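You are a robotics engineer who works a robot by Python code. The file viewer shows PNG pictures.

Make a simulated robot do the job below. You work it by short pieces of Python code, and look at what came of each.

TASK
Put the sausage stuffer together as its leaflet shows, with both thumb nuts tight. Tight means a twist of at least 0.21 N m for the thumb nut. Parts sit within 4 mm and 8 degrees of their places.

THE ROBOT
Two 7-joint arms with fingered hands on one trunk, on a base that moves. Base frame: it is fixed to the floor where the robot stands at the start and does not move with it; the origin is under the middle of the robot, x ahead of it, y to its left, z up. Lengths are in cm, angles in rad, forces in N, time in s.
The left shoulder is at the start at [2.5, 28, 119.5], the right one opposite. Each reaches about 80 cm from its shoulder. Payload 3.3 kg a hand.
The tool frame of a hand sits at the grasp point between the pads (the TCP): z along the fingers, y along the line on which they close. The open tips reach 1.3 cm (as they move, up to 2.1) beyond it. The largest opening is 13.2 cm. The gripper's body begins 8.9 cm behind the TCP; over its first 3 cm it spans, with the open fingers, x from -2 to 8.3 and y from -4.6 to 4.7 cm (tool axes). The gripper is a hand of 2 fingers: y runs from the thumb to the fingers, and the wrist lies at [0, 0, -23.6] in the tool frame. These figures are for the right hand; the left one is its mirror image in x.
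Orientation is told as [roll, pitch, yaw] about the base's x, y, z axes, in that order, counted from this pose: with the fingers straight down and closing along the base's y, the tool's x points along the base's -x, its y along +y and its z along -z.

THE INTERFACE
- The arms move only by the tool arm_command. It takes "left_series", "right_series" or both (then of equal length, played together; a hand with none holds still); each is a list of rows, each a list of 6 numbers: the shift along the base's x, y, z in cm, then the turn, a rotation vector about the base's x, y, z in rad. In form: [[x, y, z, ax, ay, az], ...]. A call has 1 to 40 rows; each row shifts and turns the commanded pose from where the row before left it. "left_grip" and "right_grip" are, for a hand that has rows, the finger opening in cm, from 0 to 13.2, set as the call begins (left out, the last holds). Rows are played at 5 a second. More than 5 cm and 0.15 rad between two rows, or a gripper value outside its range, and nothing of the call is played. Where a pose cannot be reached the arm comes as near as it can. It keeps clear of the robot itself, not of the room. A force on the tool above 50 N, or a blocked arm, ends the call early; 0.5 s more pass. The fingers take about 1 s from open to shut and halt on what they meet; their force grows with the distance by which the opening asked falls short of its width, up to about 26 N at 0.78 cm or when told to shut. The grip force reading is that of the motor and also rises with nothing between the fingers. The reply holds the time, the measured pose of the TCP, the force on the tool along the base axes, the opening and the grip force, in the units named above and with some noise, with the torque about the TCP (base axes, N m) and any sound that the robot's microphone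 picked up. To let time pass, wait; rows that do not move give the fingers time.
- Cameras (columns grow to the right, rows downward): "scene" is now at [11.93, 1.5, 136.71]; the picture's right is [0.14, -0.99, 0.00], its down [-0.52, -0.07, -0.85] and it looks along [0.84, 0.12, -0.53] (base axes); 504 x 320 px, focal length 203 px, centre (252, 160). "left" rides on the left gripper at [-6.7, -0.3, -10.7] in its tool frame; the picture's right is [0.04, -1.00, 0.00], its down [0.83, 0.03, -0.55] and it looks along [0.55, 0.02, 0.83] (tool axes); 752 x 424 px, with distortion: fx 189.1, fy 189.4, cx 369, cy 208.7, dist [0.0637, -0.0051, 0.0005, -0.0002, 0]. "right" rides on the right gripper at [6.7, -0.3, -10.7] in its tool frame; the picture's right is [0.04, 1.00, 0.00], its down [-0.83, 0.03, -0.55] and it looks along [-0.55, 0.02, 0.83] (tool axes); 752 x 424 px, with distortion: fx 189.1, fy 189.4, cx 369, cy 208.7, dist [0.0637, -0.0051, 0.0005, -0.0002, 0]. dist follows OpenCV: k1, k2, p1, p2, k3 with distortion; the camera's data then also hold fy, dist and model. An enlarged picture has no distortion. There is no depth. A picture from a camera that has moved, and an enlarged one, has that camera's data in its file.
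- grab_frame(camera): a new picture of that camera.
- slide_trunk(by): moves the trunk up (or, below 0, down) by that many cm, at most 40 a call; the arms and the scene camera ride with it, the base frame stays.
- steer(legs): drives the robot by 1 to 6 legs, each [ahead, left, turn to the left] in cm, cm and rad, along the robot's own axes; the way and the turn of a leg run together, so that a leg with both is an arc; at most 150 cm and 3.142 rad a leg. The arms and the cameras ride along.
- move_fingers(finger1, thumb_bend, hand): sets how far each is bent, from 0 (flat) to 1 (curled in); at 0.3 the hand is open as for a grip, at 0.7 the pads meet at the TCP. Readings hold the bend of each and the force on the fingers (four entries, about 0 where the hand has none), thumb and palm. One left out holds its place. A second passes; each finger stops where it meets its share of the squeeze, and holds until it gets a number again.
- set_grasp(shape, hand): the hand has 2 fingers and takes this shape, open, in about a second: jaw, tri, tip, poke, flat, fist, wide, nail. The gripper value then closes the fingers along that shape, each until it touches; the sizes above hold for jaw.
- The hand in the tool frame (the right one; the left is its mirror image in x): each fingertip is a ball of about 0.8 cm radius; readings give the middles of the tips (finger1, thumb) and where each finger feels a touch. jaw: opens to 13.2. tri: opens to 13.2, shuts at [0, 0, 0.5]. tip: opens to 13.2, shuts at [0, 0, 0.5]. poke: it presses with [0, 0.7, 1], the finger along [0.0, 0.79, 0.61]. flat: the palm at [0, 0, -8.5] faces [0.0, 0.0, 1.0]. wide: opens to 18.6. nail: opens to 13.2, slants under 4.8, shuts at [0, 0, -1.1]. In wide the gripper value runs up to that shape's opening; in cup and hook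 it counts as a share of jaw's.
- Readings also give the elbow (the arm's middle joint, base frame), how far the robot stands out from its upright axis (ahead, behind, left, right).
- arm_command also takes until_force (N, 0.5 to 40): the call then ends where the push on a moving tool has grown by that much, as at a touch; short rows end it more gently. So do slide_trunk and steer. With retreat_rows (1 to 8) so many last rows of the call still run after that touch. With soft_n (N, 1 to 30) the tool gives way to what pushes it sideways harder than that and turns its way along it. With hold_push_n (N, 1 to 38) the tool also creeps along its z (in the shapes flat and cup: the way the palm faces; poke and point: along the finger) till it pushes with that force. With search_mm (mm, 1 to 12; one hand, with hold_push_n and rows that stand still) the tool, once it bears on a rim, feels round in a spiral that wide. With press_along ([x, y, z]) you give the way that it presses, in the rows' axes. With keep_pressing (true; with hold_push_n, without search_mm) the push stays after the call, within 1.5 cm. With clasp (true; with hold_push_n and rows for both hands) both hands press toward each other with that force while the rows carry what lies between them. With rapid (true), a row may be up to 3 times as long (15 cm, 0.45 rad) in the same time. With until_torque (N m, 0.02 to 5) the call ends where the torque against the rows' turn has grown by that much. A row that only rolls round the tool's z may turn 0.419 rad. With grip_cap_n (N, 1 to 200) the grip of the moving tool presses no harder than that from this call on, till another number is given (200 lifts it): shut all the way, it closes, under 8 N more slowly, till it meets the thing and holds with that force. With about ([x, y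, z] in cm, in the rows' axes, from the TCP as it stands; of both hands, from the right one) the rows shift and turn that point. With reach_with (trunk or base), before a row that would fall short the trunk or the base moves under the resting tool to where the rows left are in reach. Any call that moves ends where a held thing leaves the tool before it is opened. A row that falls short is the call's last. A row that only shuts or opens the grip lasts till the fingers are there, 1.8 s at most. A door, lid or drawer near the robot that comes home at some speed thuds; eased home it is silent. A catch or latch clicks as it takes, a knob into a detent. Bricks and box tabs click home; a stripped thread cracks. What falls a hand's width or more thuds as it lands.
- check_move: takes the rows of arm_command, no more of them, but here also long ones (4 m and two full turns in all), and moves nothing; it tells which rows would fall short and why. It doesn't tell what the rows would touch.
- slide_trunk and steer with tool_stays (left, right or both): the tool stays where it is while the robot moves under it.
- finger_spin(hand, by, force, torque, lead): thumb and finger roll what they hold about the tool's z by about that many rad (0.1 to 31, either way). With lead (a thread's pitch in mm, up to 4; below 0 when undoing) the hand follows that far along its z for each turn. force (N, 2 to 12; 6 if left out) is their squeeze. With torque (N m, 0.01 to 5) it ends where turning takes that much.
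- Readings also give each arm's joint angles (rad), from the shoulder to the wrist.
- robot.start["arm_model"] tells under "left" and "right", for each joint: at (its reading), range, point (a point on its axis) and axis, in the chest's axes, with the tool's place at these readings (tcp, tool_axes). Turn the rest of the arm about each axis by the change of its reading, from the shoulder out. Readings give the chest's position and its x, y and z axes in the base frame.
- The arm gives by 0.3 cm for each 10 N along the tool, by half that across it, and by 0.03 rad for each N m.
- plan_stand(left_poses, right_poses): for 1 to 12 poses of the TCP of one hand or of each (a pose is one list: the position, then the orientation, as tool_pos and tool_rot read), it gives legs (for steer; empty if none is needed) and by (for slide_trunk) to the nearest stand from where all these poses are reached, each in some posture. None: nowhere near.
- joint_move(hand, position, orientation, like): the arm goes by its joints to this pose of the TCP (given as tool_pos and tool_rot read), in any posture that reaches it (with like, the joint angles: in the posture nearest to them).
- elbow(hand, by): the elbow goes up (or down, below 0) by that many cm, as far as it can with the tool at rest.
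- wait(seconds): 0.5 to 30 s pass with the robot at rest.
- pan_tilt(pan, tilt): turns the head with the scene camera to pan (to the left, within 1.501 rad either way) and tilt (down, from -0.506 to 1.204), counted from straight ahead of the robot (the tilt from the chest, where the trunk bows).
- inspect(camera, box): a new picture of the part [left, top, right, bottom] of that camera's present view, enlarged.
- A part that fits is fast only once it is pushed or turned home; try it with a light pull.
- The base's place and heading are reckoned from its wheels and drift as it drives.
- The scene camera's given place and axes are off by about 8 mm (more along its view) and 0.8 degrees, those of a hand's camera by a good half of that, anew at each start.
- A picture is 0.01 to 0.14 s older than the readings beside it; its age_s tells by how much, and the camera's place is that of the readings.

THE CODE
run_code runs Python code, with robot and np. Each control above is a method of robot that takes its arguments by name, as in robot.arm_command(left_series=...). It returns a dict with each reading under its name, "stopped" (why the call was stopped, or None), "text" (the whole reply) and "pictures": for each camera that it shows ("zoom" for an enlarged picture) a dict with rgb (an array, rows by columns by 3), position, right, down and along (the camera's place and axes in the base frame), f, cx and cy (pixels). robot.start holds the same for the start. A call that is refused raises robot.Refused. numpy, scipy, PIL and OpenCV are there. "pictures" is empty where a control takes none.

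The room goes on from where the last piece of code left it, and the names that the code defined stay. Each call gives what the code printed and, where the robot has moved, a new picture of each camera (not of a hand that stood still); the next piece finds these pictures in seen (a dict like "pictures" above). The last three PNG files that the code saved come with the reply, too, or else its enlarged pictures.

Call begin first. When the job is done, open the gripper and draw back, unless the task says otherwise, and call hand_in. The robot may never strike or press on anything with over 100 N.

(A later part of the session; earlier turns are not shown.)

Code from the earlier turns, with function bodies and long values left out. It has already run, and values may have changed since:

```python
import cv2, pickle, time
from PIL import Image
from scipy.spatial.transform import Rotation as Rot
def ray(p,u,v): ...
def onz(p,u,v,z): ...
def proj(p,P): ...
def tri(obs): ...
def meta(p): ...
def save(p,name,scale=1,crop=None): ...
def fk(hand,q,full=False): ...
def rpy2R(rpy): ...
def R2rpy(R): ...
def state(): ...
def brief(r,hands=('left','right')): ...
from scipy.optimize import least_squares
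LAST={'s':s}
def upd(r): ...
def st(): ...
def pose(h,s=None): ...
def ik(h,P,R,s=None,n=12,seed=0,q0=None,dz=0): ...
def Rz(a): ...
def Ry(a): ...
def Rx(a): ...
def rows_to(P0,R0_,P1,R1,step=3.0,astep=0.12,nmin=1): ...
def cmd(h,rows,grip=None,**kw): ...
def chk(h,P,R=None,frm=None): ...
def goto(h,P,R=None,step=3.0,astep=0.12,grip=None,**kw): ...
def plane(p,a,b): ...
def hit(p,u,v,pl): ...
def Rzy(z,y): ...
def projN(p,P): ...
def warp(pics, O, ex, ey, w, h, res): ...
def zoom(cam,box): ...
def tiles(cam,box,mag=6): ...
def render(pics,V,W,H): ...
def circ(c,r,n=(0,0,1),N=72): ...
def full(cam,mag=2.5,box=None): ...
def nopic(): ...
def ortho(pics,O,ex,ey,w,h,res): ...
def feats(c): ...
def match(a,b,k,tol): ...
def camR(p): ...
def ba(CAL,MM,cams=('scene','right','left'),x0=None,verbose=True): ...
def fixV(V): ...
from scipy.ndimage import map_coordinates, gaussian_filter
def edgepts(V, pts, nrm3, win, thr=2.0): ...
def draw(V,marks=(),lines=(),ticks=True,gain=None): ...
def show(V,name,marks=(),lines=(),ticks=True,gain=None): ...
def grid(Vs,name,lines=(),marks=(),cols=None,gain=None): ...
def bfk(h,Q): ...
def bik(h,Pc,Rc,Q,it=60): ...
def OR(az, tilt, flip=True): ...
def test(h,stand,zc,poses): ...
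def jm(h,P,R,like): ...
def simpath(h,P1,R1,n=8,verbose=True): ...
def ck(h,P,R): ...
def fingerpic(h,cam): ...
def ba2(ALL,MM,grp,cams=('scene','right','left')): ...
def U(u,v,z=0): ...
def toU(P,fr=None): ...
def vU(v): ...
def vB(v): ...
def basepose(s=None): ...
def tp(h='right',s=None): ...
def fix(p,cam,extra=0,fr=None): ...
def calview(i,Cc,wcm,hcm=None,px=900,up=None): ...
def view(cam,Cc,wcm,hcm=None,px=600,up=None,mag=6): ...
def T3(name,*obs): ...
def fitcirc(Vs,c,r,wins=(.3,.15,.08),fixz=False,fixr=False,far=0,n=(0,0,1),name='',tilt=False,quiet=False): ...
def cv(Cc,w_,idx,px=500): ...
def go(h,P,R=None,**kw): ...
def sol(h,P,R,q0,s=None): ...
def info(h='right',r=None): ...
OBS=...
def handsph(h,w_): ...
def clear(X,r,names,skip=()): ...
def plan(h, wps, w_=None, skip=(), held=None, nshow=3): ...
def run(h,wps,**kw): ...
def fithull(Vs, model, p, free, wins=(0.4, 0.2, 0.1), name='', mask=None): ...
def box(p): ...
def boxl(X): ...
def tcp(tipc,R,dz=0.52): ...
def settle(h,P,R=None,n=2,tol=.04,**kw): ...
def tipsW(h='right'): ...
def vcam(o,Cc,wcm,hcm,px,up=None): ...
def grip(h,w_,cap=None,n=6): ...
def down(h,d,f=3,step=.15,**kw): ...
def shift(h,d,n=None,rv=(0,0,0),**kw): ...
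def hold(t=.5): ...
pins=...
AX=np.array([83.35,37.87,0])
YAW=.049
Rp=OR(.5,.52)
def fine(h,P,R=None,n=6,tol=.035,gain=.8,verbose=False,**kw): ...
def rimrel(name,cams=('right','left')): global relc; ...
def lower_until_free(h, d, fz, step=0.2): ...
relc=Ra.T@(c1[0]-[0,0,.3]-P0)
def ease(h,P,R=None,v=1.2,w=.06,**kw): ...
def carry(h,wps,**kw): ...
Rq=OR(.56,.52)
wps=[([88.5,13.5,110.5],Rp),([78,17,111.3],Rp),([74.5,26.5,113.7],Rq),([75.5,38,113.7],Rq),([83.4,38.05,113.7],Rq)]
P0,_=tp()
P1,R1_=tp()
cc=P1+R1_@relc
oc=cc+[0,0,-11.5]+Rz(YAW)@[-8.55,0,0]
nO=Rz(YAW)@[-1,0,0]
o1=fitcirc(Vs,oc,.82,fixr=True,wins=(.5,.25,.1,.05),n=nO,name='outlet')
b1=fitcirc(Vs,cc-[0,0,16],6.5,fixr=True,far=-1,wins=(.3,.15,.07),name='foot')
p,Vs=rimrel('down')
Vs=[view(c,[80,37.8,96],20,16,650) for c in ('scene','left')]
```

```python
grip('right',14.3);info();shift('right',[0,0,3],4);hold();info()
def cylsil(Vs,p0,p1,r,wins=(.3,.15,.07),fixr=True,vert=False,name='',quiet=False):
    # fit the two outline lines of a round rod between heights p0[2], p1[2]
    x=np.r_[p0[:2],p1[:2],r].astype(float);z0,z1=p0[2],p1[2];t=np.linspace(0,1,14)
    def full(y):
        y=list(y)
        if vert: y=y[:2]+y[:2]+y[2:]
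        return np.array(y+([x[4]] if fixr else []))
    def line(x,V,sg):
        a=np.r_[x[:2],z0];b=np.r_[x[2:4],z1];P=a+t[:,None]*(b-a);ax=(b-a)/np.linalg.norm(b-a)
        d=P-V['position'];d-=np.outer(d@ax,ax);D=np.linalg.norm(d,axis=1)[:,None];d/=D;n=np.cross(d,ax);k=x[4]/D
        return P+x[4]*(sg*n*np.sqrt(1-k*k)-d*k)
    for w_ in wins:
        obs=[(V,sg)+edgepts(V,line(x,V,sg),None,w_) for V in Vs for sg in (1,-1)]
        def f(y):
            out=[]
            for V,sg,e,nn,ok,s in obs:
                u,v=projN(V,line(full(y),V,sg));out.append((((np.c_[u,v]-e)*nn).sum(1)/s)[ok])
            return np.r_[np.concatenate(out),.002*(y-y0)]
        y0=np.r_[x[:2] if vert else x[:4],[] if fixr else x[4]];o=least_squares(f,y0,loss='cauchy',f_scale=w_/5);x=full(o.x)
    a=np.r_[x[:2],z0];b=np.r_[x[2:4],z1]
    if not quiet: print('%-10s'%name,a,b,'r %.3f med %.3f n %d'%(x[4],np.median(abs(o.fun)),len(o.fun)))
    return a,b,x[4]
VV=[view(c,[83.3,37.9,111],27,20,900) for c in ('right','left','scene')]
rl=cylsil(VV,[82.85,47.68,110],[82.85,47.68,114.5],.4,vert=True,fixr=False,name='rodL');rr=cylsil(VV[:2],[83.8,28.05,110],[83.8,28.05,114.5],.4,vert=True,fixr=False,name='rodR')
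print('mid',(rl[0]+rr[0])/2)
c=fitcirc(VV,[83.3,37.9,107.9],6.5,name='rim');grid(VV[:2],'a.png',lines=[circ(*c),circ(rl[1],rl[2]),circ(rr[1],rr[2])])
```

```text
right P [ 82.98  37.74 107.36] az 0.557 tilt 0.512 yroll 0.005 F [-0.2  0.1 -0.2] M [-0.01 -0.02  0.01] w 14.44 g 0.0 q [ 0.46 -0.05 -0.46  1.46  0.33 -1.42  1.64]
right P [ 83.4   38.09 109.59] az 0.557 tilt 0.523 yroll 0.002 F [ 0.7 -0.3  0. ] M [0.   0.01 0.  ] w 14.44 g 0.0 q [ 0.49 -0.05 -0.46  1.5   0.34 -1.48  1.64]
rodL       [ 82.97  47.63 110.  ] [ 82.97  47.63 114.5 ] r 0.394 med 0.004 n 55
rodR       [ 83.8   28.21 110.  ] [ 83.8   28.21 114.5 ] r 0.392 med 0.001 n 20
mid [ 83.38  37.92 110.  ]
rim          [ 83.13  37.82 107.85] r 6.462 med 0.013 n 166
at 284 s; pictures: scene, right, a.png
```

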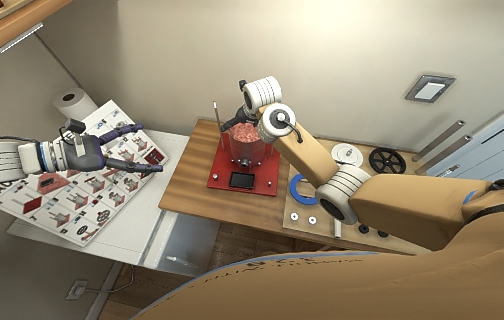

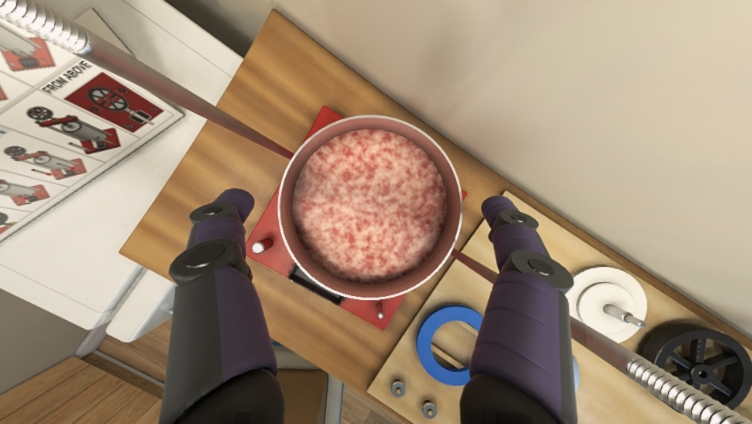

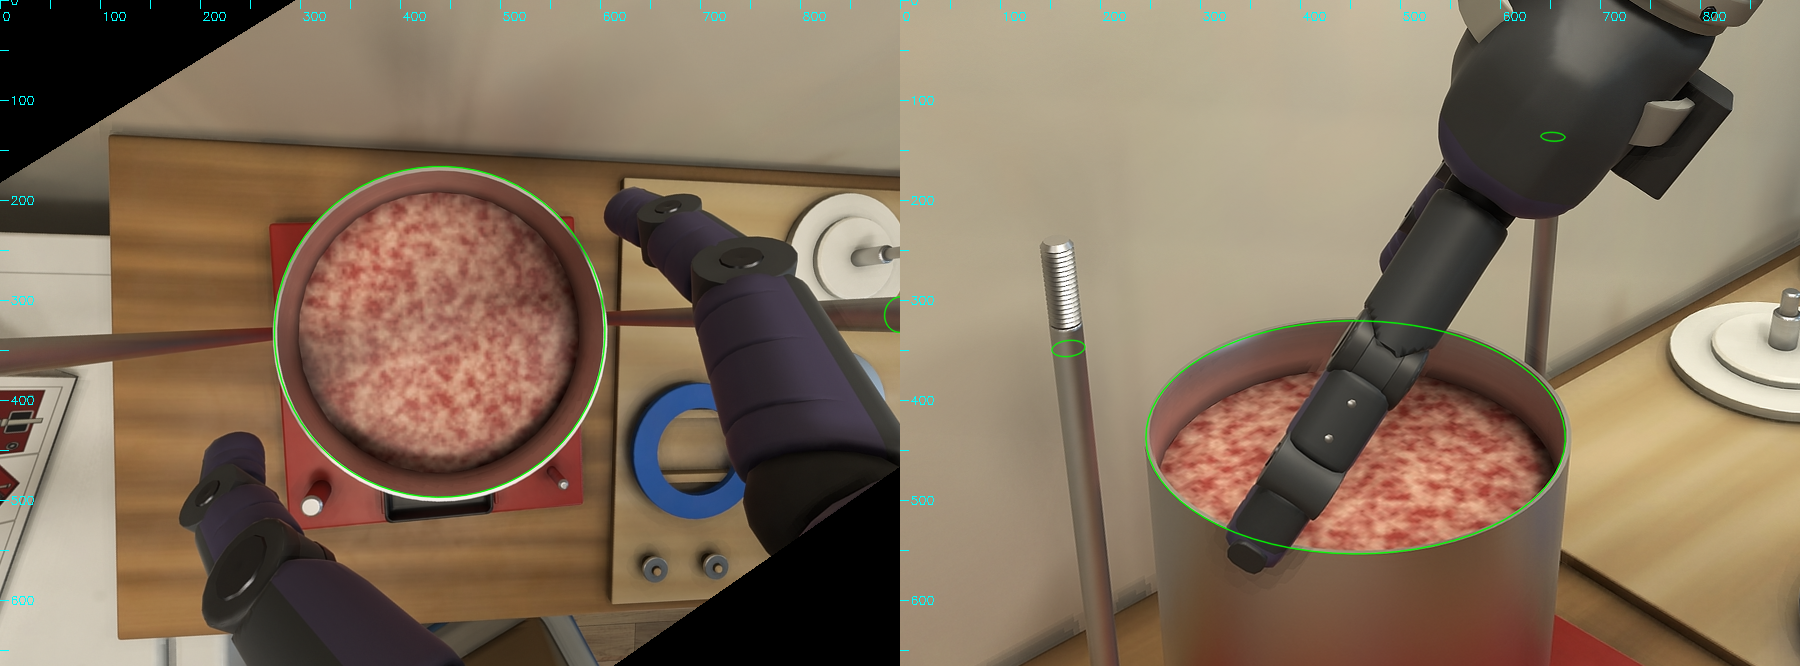

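```python
def polar(V,c,r0,r1,n=(0,0,1),res=150,N=720):
    rs=np.linspace(r0,r1,int((r1-r0)*res));base=circ([0,0,0],1,n,N+1)[:-1]
    P=np.array(c)+rs[:,None,None]*base[None];u,v=projN(V,P)
    return cv2.remap(V['rgb'],(u-.5).astype(np.float32),(v-.5).astype(np.float32),cv2.INTER_CUBIC),rs,base
upd(robot.set_grasp(shape='jaw',hand='right'))
run('right',[([82,37,116],OR(.56,.52))],step=1.5,grip=12);hold()
Vr=view('right',[83.3,37.9,108],26,18,1300)
im,rs,base=polar(Vr,[83.25,37.9,107.87],5.9,6.9)
Image.fromarray(im).save('a.png')
Vl=view('left',[83.3,37.9,111],27,20,1000);Vsn=view('scene',[83.3,37.9,111],27,20,1000)
for Vx in (Vr,Vl,Vsn):
    cylsil([Vx],[82.9,47.66,102],[82.9,47.66,112],.4,vert=True,name='rodL');cylsil([Vx],[83.8,28.1,102],[83.8,28.1,112],.4,vert=True,name='rodR')
show(Vr,'b.png')
```

```text
right P [ 82.24  36.92 115.99] az 0.566 tilt 0.517 yroll 0.001 F [ 0.1 -0.3 -0.5] M [0.   0.01 0.01] w 11.59 g 0.1 q [ 0.56  0.01 -0.51  1.7   0.37 -1.72  1.65]
rodL       [ 82.88  47.79 102.  ] [ 82.88  47.79 112.  ] r 0.400 med 0.001 n 28
rodR       [ 83.82  27.88 102.  ] [ 83.82  27.88 112.  ] r 0.400 med 0.001 n 28
rodL       [ 83.32  47.43 102.  ] [ 83.32  47.43 112.  ] r 0.400 med 0.003 n 23
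rodR       [ 84.27  27.61 102.  ] [ 84.27  27.61 112.  ] r 0.400 med 0.002 n 19
rodL       [ 84.28  48.23 102.  ] [ 84.28  48.23 112.  ] r 0.400 med 0.002 n 22
rodR       [ 83.11  28.04 102.  ] [ 83.11  28.04 112.  ] r 0.400 med 0.003 n 16
at 287 s; pictures: scene, right, a.png, b.png
```

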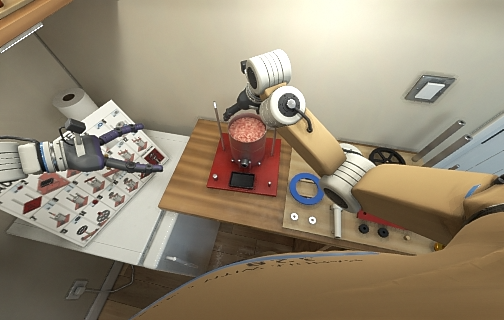

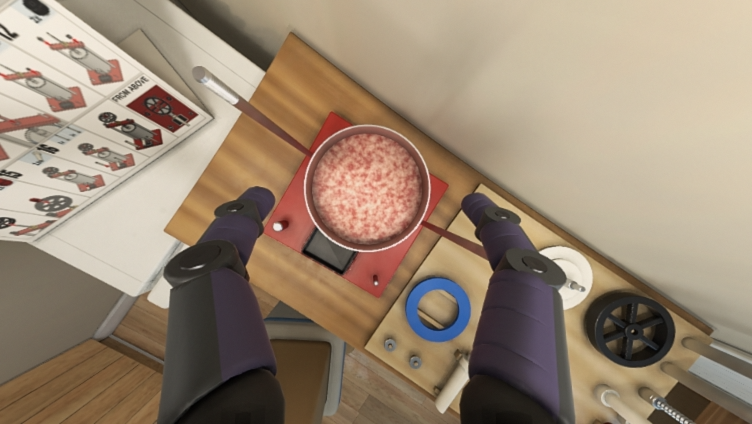

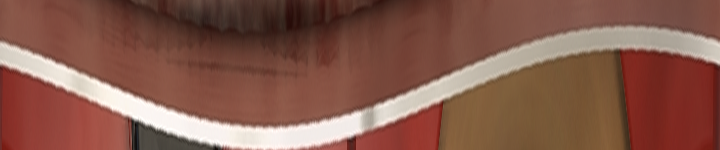

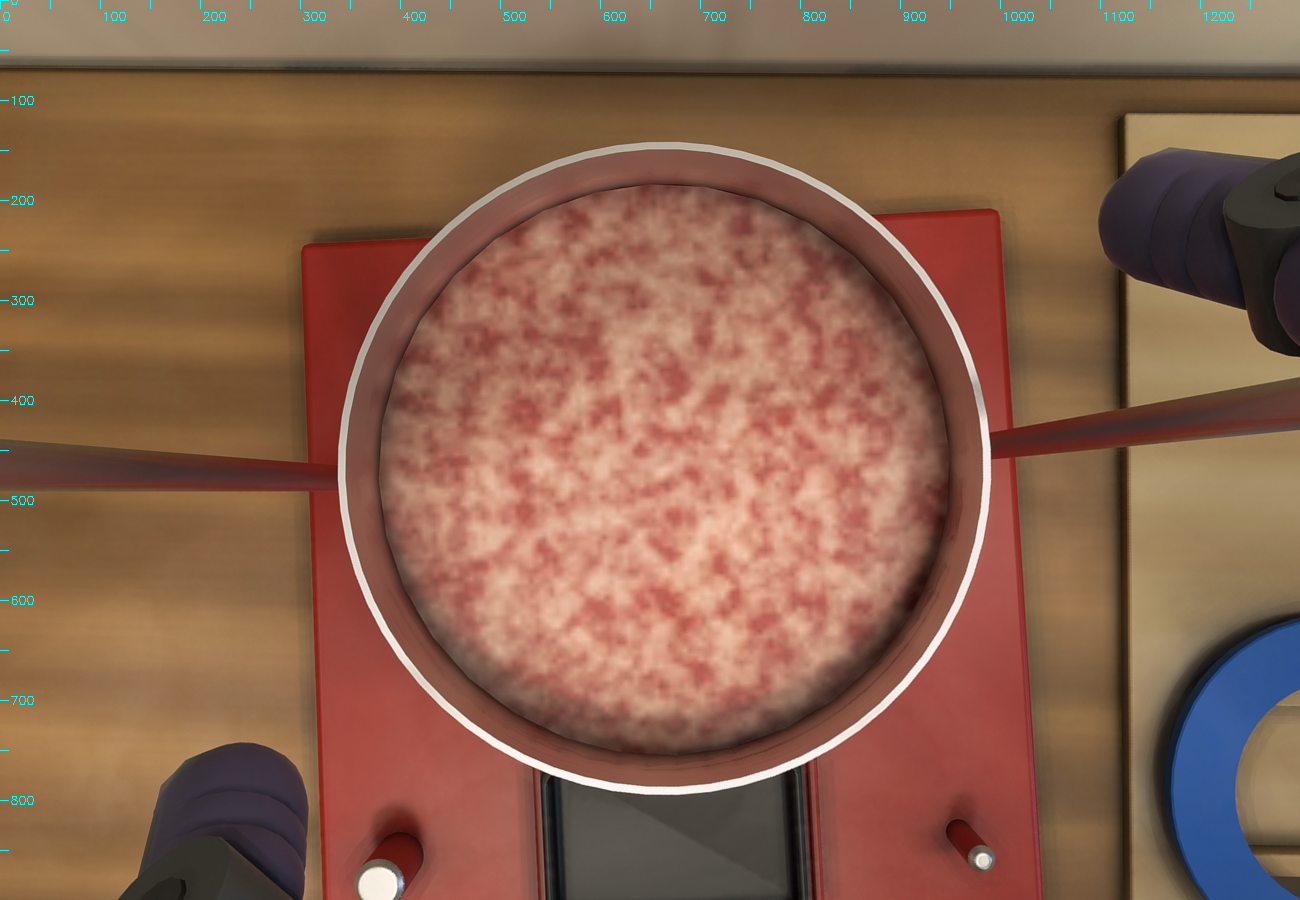

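```python
def ringfit(Vs,c,r,hw=.075,win=.45,fixz=True,tilt=False,name='',N=180):
    # middle of a thin bright band
    p=np.r_[c,r,0,0].astype(float);free=[0,1,3]+([] if fixz else [2])+([4,5] if tilt else [])
    base=circ([0,0,0],1,(0,0,1),N+1)[:-1]
    def mod(p,dr=0): return p[:3]+(p[3]+dr)*Rot.from_rotvec([p[4],p[5],0]).apply(base)
    for w_ in (win,win/2,.12):
        obs=[]
        for V in Vs:
            gry=gaussian_filter(V['rgb'].astype(np.float32)[...,1:].mean(2),.7);ds=np.arange(-w_,w_+.001,.01)
            def S(d): u,v=projN(V,mod(p,d));return map_coordinates(gry,[v-.5,u-.5],order=1)
            sc=np.array([S(d)+.5*(S(d-hw/2)+S(d+hw/2))-(S(d-2*hw)+S(d+2*hw)) for d in ds]);j=sc.argmax(0);ok=sc.max(0)>25
            P=p[:3]+(p[3]+ds[j])[:,None]*Rot.from_rotvec([p[4],p[5],0]).apply(base);e=np.c_[projN(V,P)]
            q=np.c_[projN(V,mod(p))];tg=np.roll(q,-1,0)-np.roll(q,1,0);tg/=np.linalg.norm(tg,axis=1)[:,None]
            obs.append((V,e,np.c_[tg[:,1],-tg[:,0]],ok,V['f']/np.linalg.norm(p[:3]-V['position'])))
        def f(y):
            q=p.copy();q[free]=y;return np.concatenate([(((np.c_[projN(V,mod(q))]-e)*nn).sum(1)/s)[ok] for V,e,nn,ok,s in obs])
        o=least_squares(f,p[free],loss='cauchy',f_scale=.03);p[free]=o.x
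    print('%-10s'%name,p[:3],'r %.3f'%p[3],'tilt',p[4:]*1e3,'med %.3f n %d'%(np.median(abs(o.fun)),len(o.fun)));return p
p=ringfit([Vr],[83,37.7,107.87],6.43,name='right')
for Vx,n in ((Vl,'left'),(Vsn,'scene')): fitcirc([Vx],[83.1,37.8,107.87],6.5,fixz=True,wins=(.2,.1,.05),name=n)
Vs=[view(c,[80,37.8,95],18,12,750) for c in ('scene','left')]
b1=fitcirc(Vs,[83.2,37.8,91.9],6.5,fixr=True,far=-1,wins=(.3,.15,.07),name='foot')
o1=fitcirc(Vs,[74.6,37.4,96.35],.82,fixr=True,wins=(.4,.2,.1,.05),n=nO,name='outlet')
grid(Vs,'a.png',lines=[circ(*b1),circ(*o1,n=nO)],marks=pins,gain=.6)
grid([Vl,Vsn],'b.png',lines=[circ(p[:3],6.5)])
```

```text
right      [ 83.03  37.64 107.87] r 6.488 tilt [0. 0.] med 0.001 n 180
left         [ 83.1   37.79 107.87] r 6.508 med 0.009 n 74 
scene        [ 83.    37.76 107.87] r 6.503 med 0.006 n 47 
foot         [83.07 37.79 92.02] r 6.500 med 0.011 n 29 
outlet       [74.57 37.28 96.31] r 0.820 med 0.006 n 122
at 287 s; pictures: a.png, b.png
```

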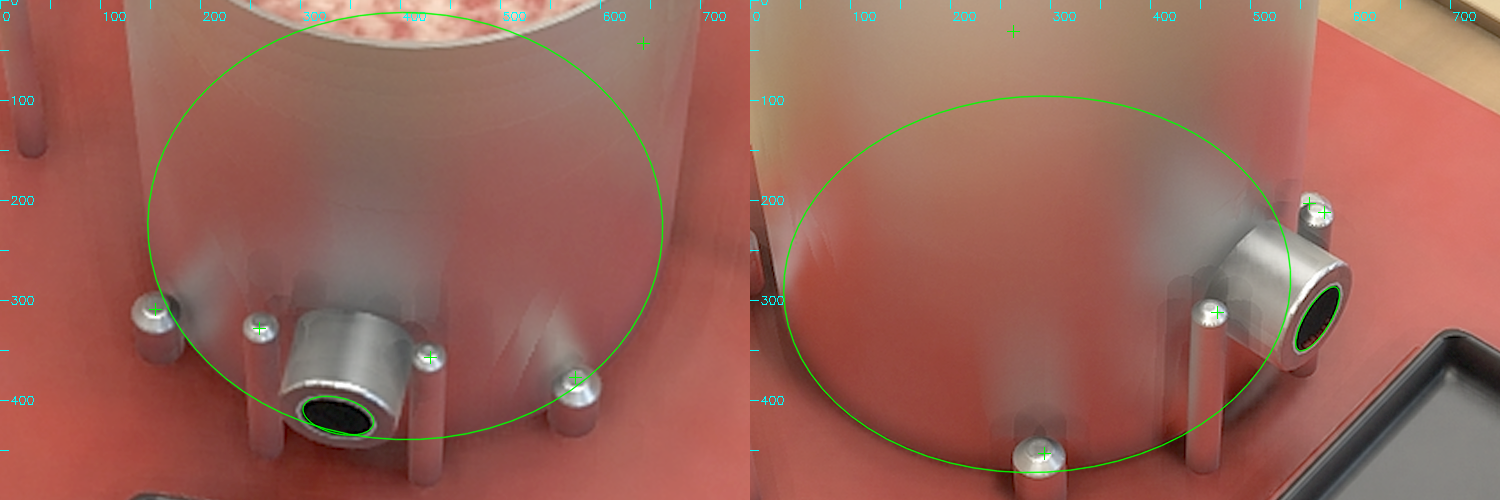

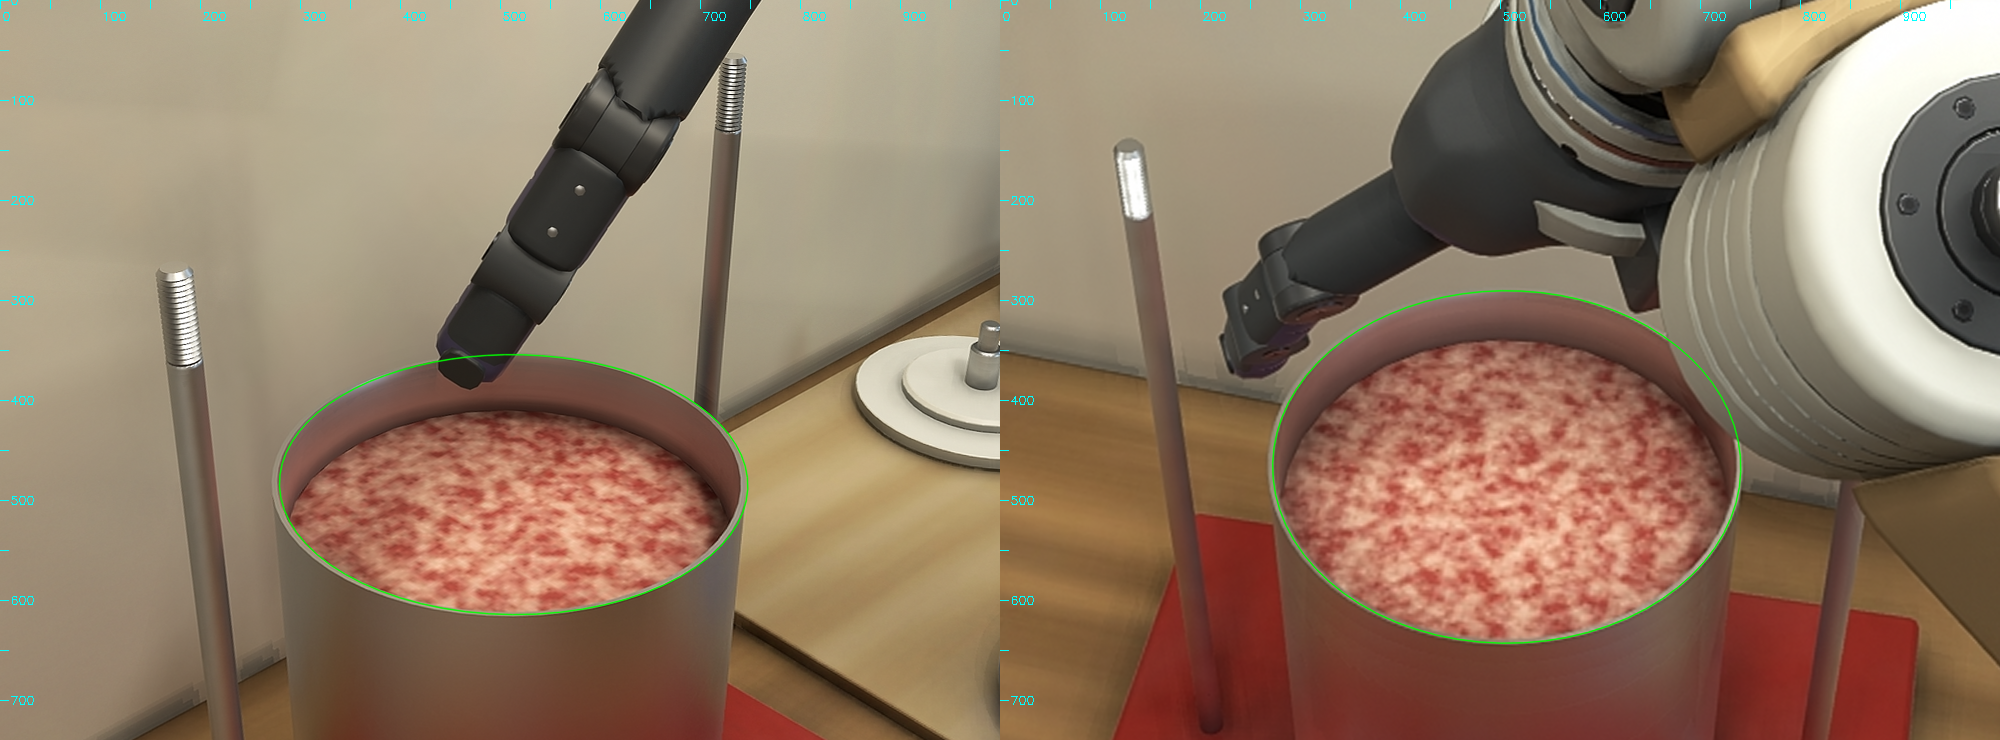

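```python
OBS.pop('outlet');OBS['cyl']=(83.2,37.8,6.57,107.9);OBS['tray']=(70.4,37.2,3,93.4)
Rn=OR(.1,.55);e1=Rz(YAW)@[1,0,0]
pc=tcp(o1[0]-e1*.8,Rn)
wps=[([74,35,114],OR(.3,.55)),([70,36.5,104],Rn),(pc-e1*1.0,Rn)]
plan('right',wps,w_=.6)
grip('right',.6);carry('right',wps,v=2.5);fine('right',pc-e1*.5,n=2,tol=.08);info();print(tipsW())
def outlet(name='outlet',c=None):
    global o1
    Vs=[view(cm,o1[0]+e1*3+[0,0,4],20,20,700) for cm in ('left',)]
    c=fitcirc(Vs,[*RC[:2],107.87],6.53,fixz=True,fixr=True,wins=(.3,.15,.07),name='rim');return c[0],Vs
RC=np.array([83.1,37.79,107.87])
Vl=view('left',[80,37.5,101],24,24,800);c=fitcirc([Vl],RC,6.51,fixz=True,fixr=True,wins=(.2,.1,.05),name='rim');show(Vl,'a.png',lines=[circ(*c)])
```

```text
-> [ 74.  35. 114.] margin 0.11 [ 0.7  0.3 -1.2  1.9  0.7 -1.9  2.2] rodR-j1 3.5; cyl-tip 5.4; rodL-j2 8.5
 -> [ 70.   36.5 104. ] margin 0.13 [ 0.7  0.1 -1.5  1.5  1.  -1.7  2.4] cyl-tip 3.8; tallR-tip 7.3; tallL-tip 7.5
 -> [72.5  37.17 96.75] margin 0.29 [ 0.4 -0.1 -1.1  1.2  1.  -1.2  2.1] tallR-tip 2.0; tray-tip 2.1; tallL-tip 2.1
  check: every row is in reach
right P [72.41 37.26 96.74] az 0.101 tilt 0.545 yroll -0.000 F [ 0.9  0.6 -0.3] M [-0.02  0.   -0.03] w 0.54 g 0.1 q [ 0.49  0.05 -1.21  1.29  0.47 -1.41  2.66]
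right P [73.09 37.15 96.76] az 0.101 tilt 0.545 yroll -0.000 F [-0.6 -0.2  0.5] M [ 0.01 -0.    0.  ] w 0.54 g 0.1 q [ 0.49  0.05 -1.18  1.28  0.46 -1.39  2.65]
[[73.46 36.1  96.37]
 [73.15 38.4  96.35]]
rim          [ 83.13  37.79 107.87] r 6.510 med 0.005 n 77
at 297 s; pictures: scene, right, a.png
```

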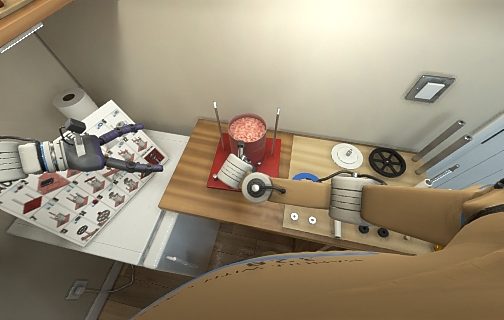

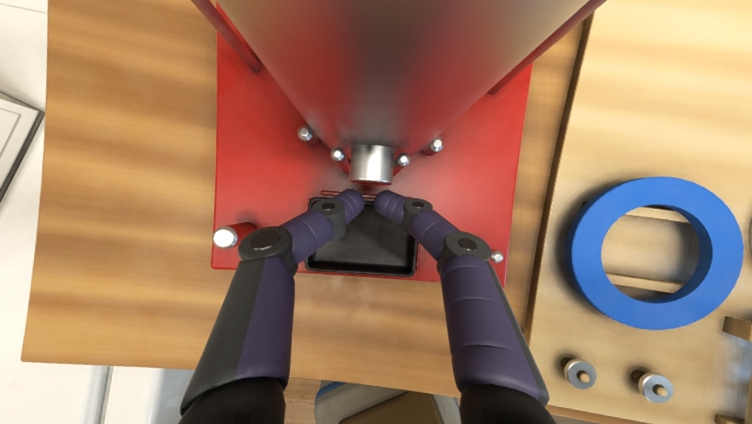

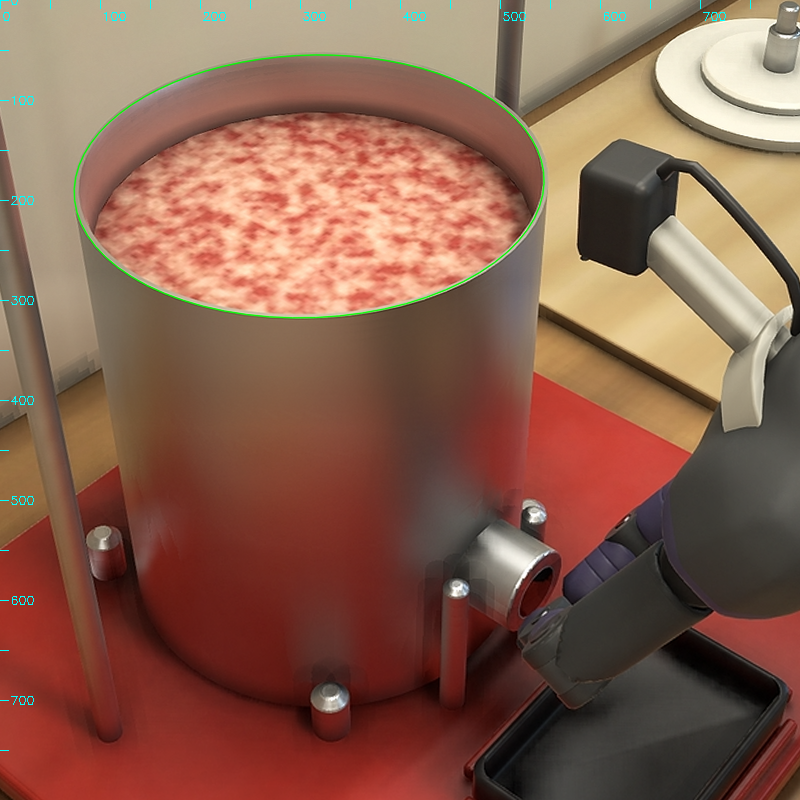

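```python
def rimL():
    Vl=view('left',RC,16,10,500);return fitcirc([Vl],RC,6.51,fixz=True,fixr=True,wins=(.2,.1,.05),quiet=True)[0]
r0=rimL();RC=r0.copy()
shift('right',e1*.4+[0,.05,0],3,until_force=4)
for i in range(14):
    r=cmd('right',[np.r_[vB(e1*.1),0,0,0],[0]*6,[0]*6]);RC=rimL();f=vU(r['right_ft_force'])
    print(tp()[0],f.round(1),RC-r0)
    if (RC-r0)[0]>.22 or f[0]<-22: break
shift('right',-e1*2,4);hold();print(rimL()-r0);nopic()
```

```text
[73.42 37.19 96.74] [-5.  -0.9  1. ] [ 0.04 -0.12  0.  ]
[73.42 37.25 96.76] [-4.6 -1.2 -0.7] [ 0.03 -0.12  0.  ]
[73.43 37.23 96.77] [-7.  -0.7 -2.1] [ 0.04 -0.11  0.  ]
[73.56 37.25 96.59] [-5.8 -1.5 -0.2] [ 0.16 -0.14  0.  ]
[73.69 37.19 96.84] [-6.8 -0.9 -0.2] [ 0.33 -0.13  0.  ]
[ 0.33 -0.1   0.  ]
at 303 s; pictures: scene, right, none.png
```

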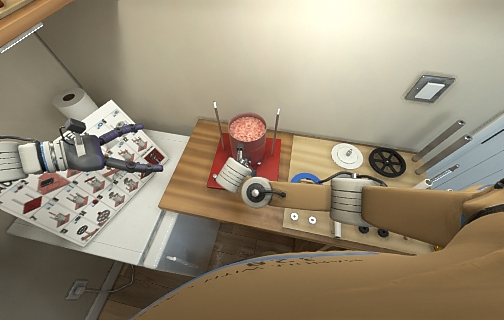

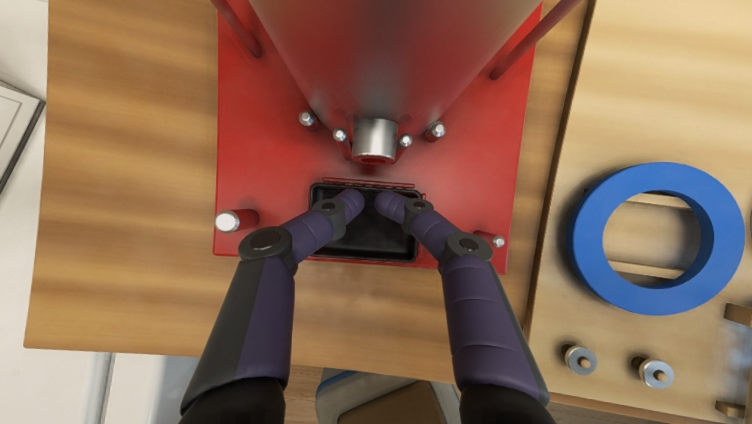

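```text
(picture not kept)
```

```python
def camat(C,R,h='right'): return np.array(C,float)-R@np.array([6.7 if h=='right' else -6.7,-.3,-10.7])
Ro=OR(.4,.62)
wps=[([70,36,104],Rn),([72,35,114],OR(.3,.6)),(camat([81,37,131],Ro),Ro)]
plan('right',wps);carry('right',wps,v=3);hold()
Vr=view('right',[83.3,37.9,112],30,20,1300)
p=ringfit([Vr],[83.35,37.65,107.87],6.48,name='rim')
Vs=[view('right',c,3,3,300) for c in ([82.85,47.68,117.3],[83.8,28.05,117.3])]+[view('left',c,3,3,300) for c in ([82.85,47.68,117.3],[83.8,28.05,117.3])]+[view('scene',c,3,3,300) for c in ([82.85,47.68,117.3],)]
grid(Vs,'a.png',marks=[[82.85,47.68,117.3],[83.8,28.05,117.3]]);VRT=Vs
```

```text
-> [ 70.  36. 104.] margin 0.26 [ 0.7  0.1 -1.5  1.6  1.  -1.7  2.4] tallR-tip 3.0; tallL-tip 3.2; tray-tip 3.7
 -> [ 72.  35. 114.] margin 0.10 [ 0.8  0.3 -1.4  2.   0.7 -1.9  2.4] cyl-tip 4.8; tallR-tip 8.3; tallL-tip 8.6
 -> [ 81.82  37.02 118.4 ] margin 0.12 [ 0.7  0.1 -0.9  1.7  0.7 -1.8  1.8] rodR-mid 5.1; cyl-tip 6.3; rodL-j2 7.8
  check: every row is in reach
right P [ 81.72  37.13 118.32] az 0.403 tilt 0.613 yroll -0.007 F [ 0.4 -0.3  0.3] M [0.01 0.02 0.02] w 0.67 g 0.2 q [ 0.68  0.14 -0.82  1.76  0.59 -1.77  1.89]
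rim        [ 83.35  37.72 107.87] r 6.507 tilt [0. 0.] med 0.000 n 140
at 308 s; pictures: scene, right, a.png
```

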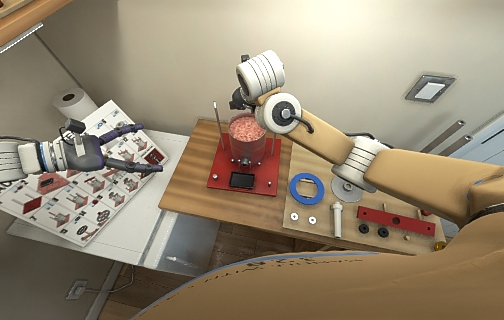

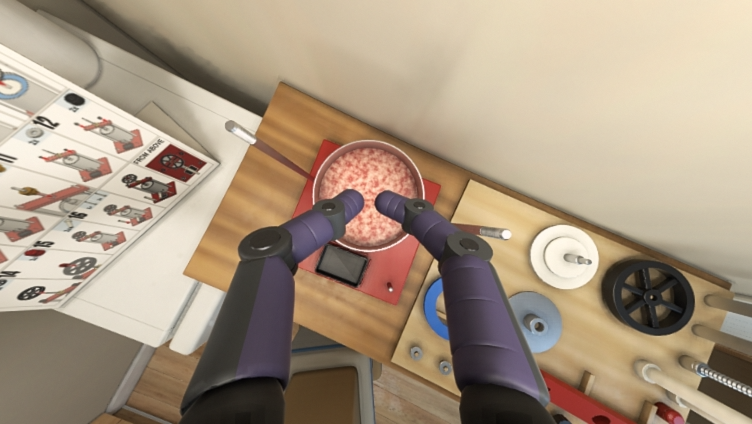

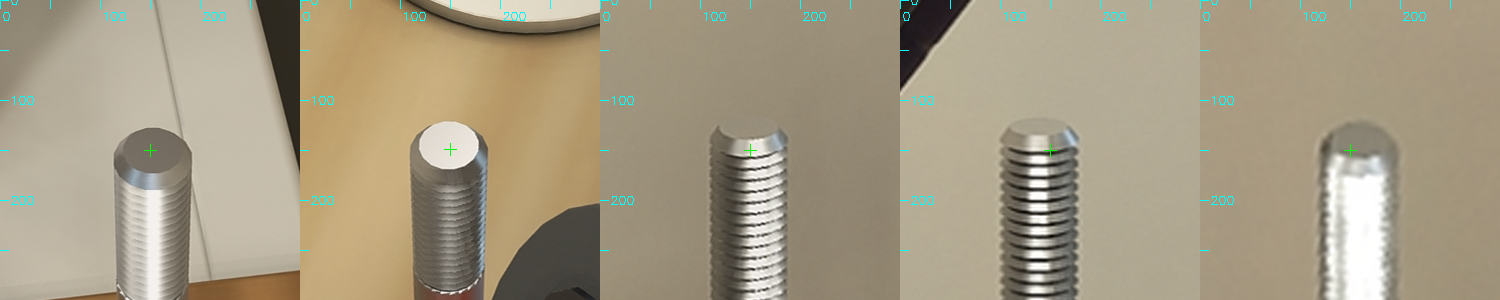

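```python
RIM=p[:3].copy();AX=np.array([83.33,37.86,0]);OBS['cyl']=(83.35,37.72,6.57,107.9)
Rp=OR(0,.5);g=tcp([89.6,-1.6,93.35],Rp)
wps=[([74,33,116],OR(.4,.6)),([76,18,108],OR(.2,.55)),(g+[0,0,8],Rp),(g+[0,0,3.2],Rp)]
plan('right',wps,w_=4);grip('right',4);carry('right',wps,v=3);hold()
V=view('right',[89.6,-1.6,91.7],16,16,700);pc=fitcirc([V],[89.65,-1.62,91.62],6.17,fixz=True,name='piston');show(V,'a.png',lines=[circ(*pc)],marks=tipsW())
Vs=cv([89.6,-1.6,93],7,(0,5,13,3,7),px=350);grid(Vs,'b.png',lines=[circ([89.65,-1.62,z],r) for z,r in ((92.2,.8),(94.1,.8),(95.45,.5))])
```

```text
-> [ 74.  33. 116.] margin 0.13 [ 0.7  0.3 -1.1  2.1  0.6 -1.9  2.2] rodR-j2 4.0; cyl-tip 7.6; rodL-j2 7.7
 -> [ 76.  18. 108.] margin 0.14 [ 0.2  0.7 -0.9  2.2  0.8 -1.6  2.1] cyl-tip 6.3; rodR-tip 6.9; pegR-tip 14.3
 -> [ 89.35  -1.6  101.81] margin 0.34 [ 0.2 -0.   0.7  1.7  0.2 -1.3  1.2] wall-cam 5.0; piston-tip 5.3; wheel-tip 9.5
 -> [89.35 -1.6  97.01] margin 0.39 [ 0.2  0.   0.7  1.5 -0.  -1.2  1.4] piston-tip 1.4; table-tip 4.9; wall-cam 5.0
  check: every row is in reach
right P [89.38 -1.45 96.97] az -0.005 tilt 0.499 yroll -0.001 F [ 0.2 -0.6 -0.5] M [-0.02 -0.06  0.01] w 4.03 g 0.1 q [ 0.36 -0.15  0.9   1.51  0.39 -1.12  0.74]
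piston       [89.24 -1.42 91.62] r 5.934 med 0.016 n 11
at 319 s; pictures: scene, right, a.png, b.png
```

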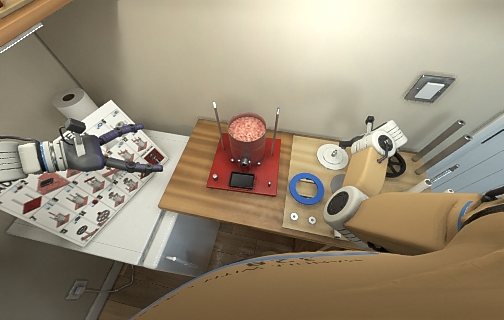

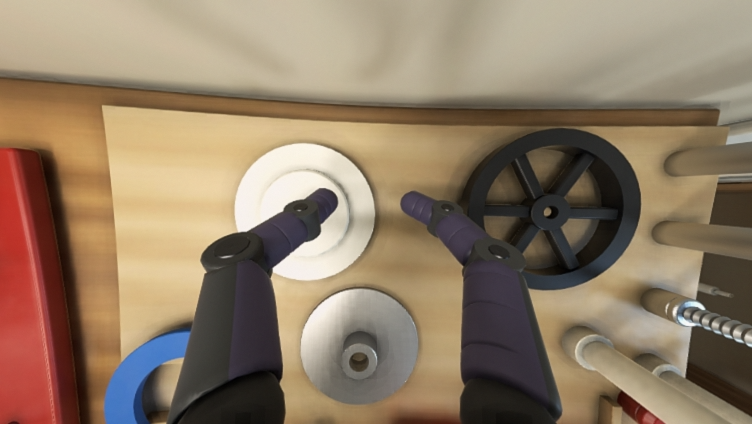

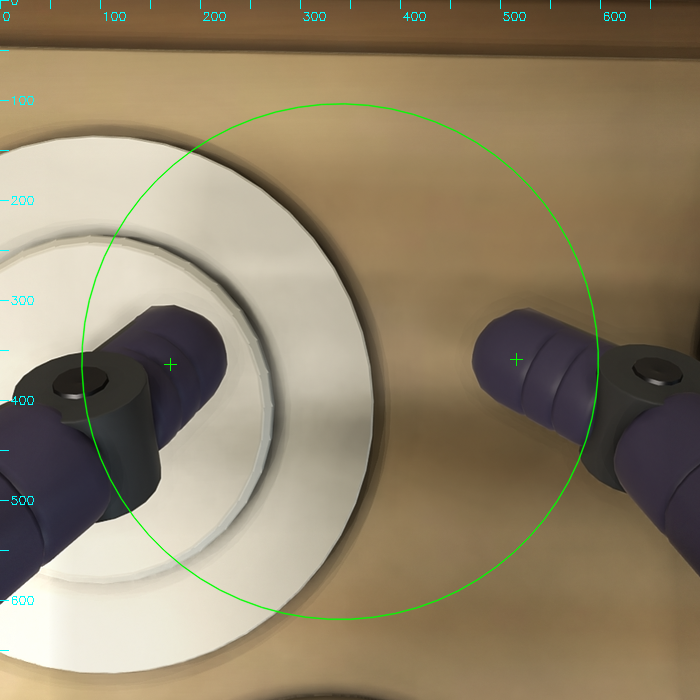

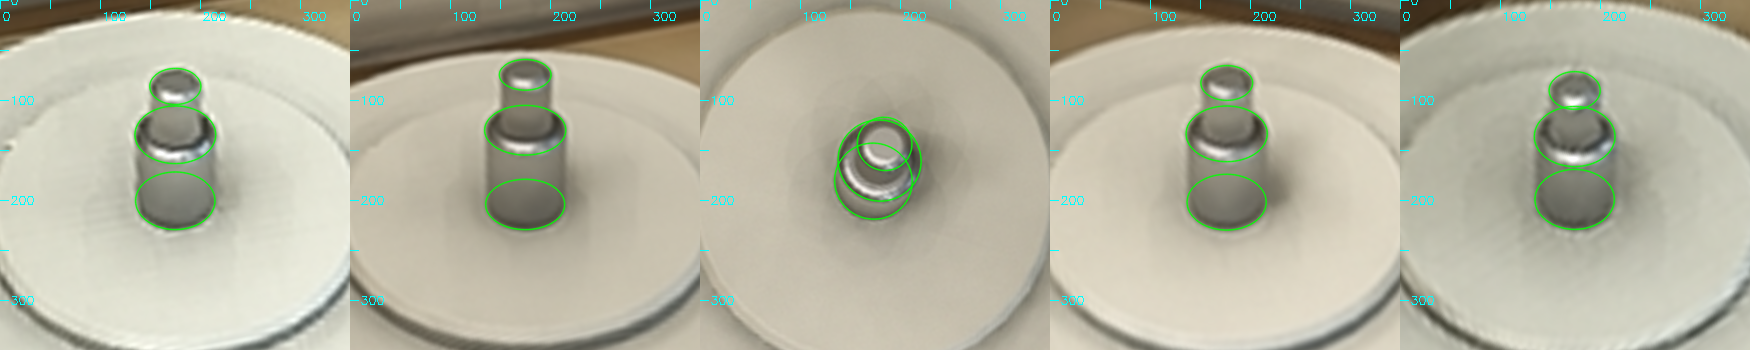

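```python
LOG=[]
KNOWN=('t:','left_','right_','trunk travel','robot x','stands out','chest','head pan','left joints allow','right joints allow')
def upd(r):
    if 'left_tool_pos' in r:
        LAST['s']=r;LOG.append({k:v for k,v in r.items() if k!='pictures'})
        for l in r['text'].split('\n'):
            if l and not l.startswith(KNOWN): print('  >> t=%.1f'%r['t'],l[:170])
    return r
def info(h='right',r=None):
    r=r or st();P,R=tp(h,r);z=R[:,2];y=R[:,1]*(-1 if h=='right' else 1)
    print('%s P %s az %.3f tilt %.3f yr %.3f F %s M %s w %.2f g %.1f q %s'%(h[0],P,np.arctan2(-y[0],y[1]),np.arccos(-z[2]),np.arcsin(R[2,1]),vU(r[h+'_ft_force']).round(1),vU(r[h+'_moment']),r[h+'_width'],r[h+'_grasp_force'],np.array(r[h+'_joint angles']).round(1)))
shift('right',[0,0,7],5);hold();info()
R_=fix(robot.grab_frame(camera='right')['pictures']['right'],'right')
V=view('right',[88.4,4.2,91.7],16,16,600);Vl=view('left',[88.4,4.2,91.7],16,16,600);Vs_=view('scene',[88.4,4.2,91.7],16,16,600)
pc=fitcirc([V,Vs_],[88.5,4.3,91.62],6.17,wins=(.8,.4,.2,.08),far=1,name='piston');grid([V,Vs_],'a.png',lines=[circ(*pc)])
T_=[fix(t,'right') for t in tiles('right',[0,0,752,424],2)]
im=ortho(T_,[99,24,92],[0,-1,0],[-1,0,0],58,44,18)
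for k,(a,b,rr,zt) in OBS.items():
    if b<24 and zt<97: cv2.circle(im,(int((24-b)*18),int((99-a)*18)),int(rr*18),(0,255,0),1)
Image.fromarray(im).save('b.png')
```

```text
r P [ 89.56  -1.61 103.89] az -0.005 tilt 0.500 yr -0.001 F [-0.4 -0.6  0.2] M [ 0.02 -0.02  0.02] w 4.03 g 0.1 q [ 0.3 -0.   0.6  1.7  0.7 -1.4  0.7]
piston       [88.33  4.06 91.38] r 6.222 med 0.009 n 65
at 321 s; pictures: scene, right, a.png, b.png
```

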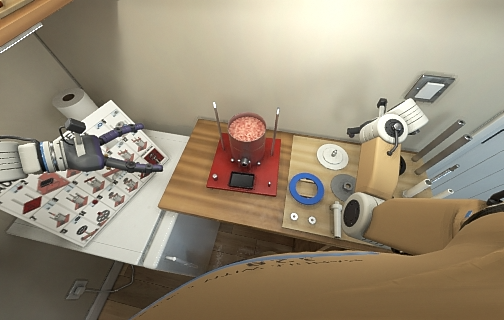

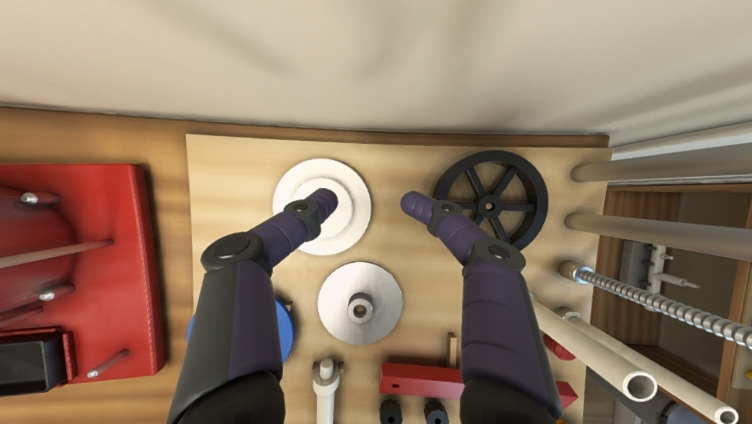

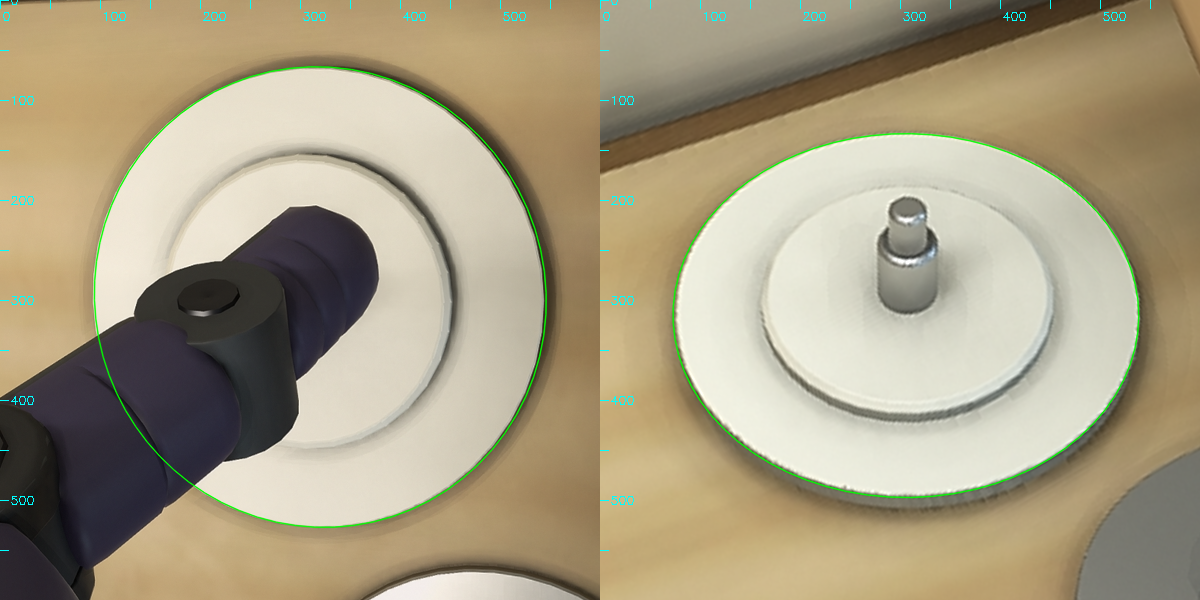

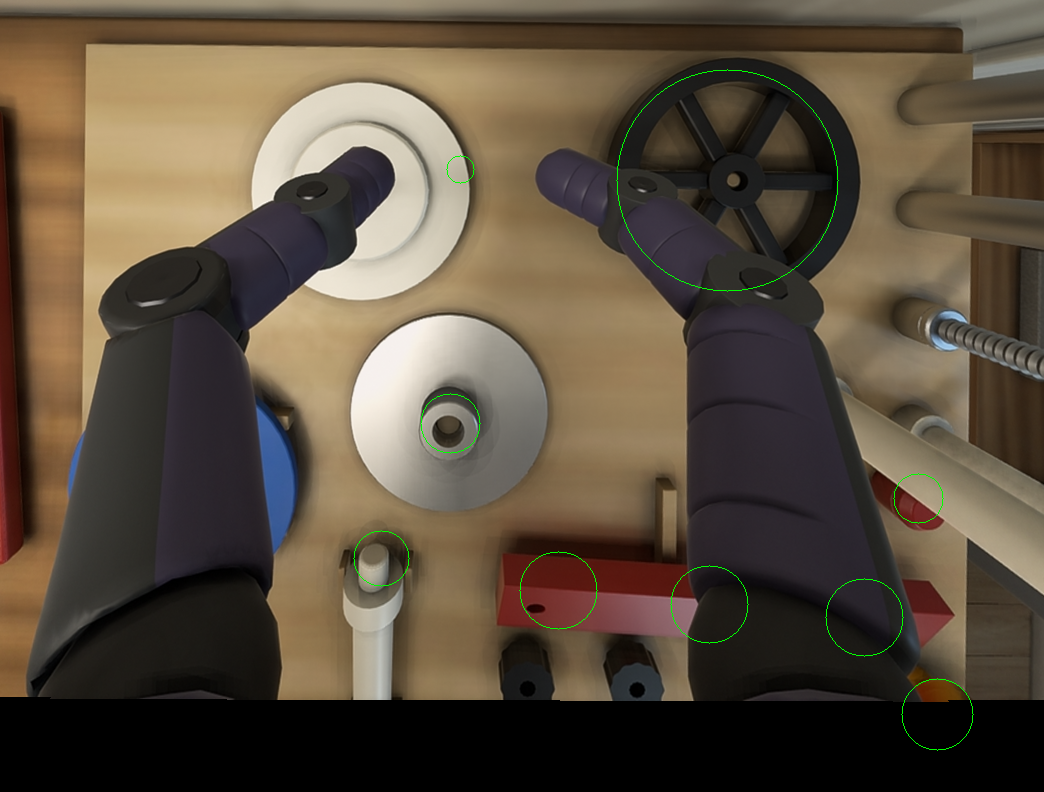

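```python
OBS['piston']=(88.33,4.06,.8,95.6);OBS['wheel']=(89,-16.4,6.7,92.9)
g=tcp([88.33,4.06,93.35],Rp)
carry('right',[(g+[0,0,9],Rp),(g+[0,0,3.4],Rp)],v=2);hold()
V=view('right',[88.33,4.06,91.7],16,16,700);pc=fitcirc([V],[88.33,4.06,91.62],6.17,fixz=True,name='piston');show(V,'a.png',lines=[circ(*pc)],marks=tipsW())
```

```text
r P [88.17  4.09 97.03] az 0.004 tilt 0.500 yr 0.000 F [-0.4 -0.5  0.4] M [-0.01 -0.01  0.03] w 4.03 g 0.0 q [ 0.3 -0.2  0.7  1.6  0.5 -1.1  0.9]
piston       [88.2   4.07 91.62] r 6.148 med 0.004 n 97
at 325 s; pictures: scene, right, a.png
```

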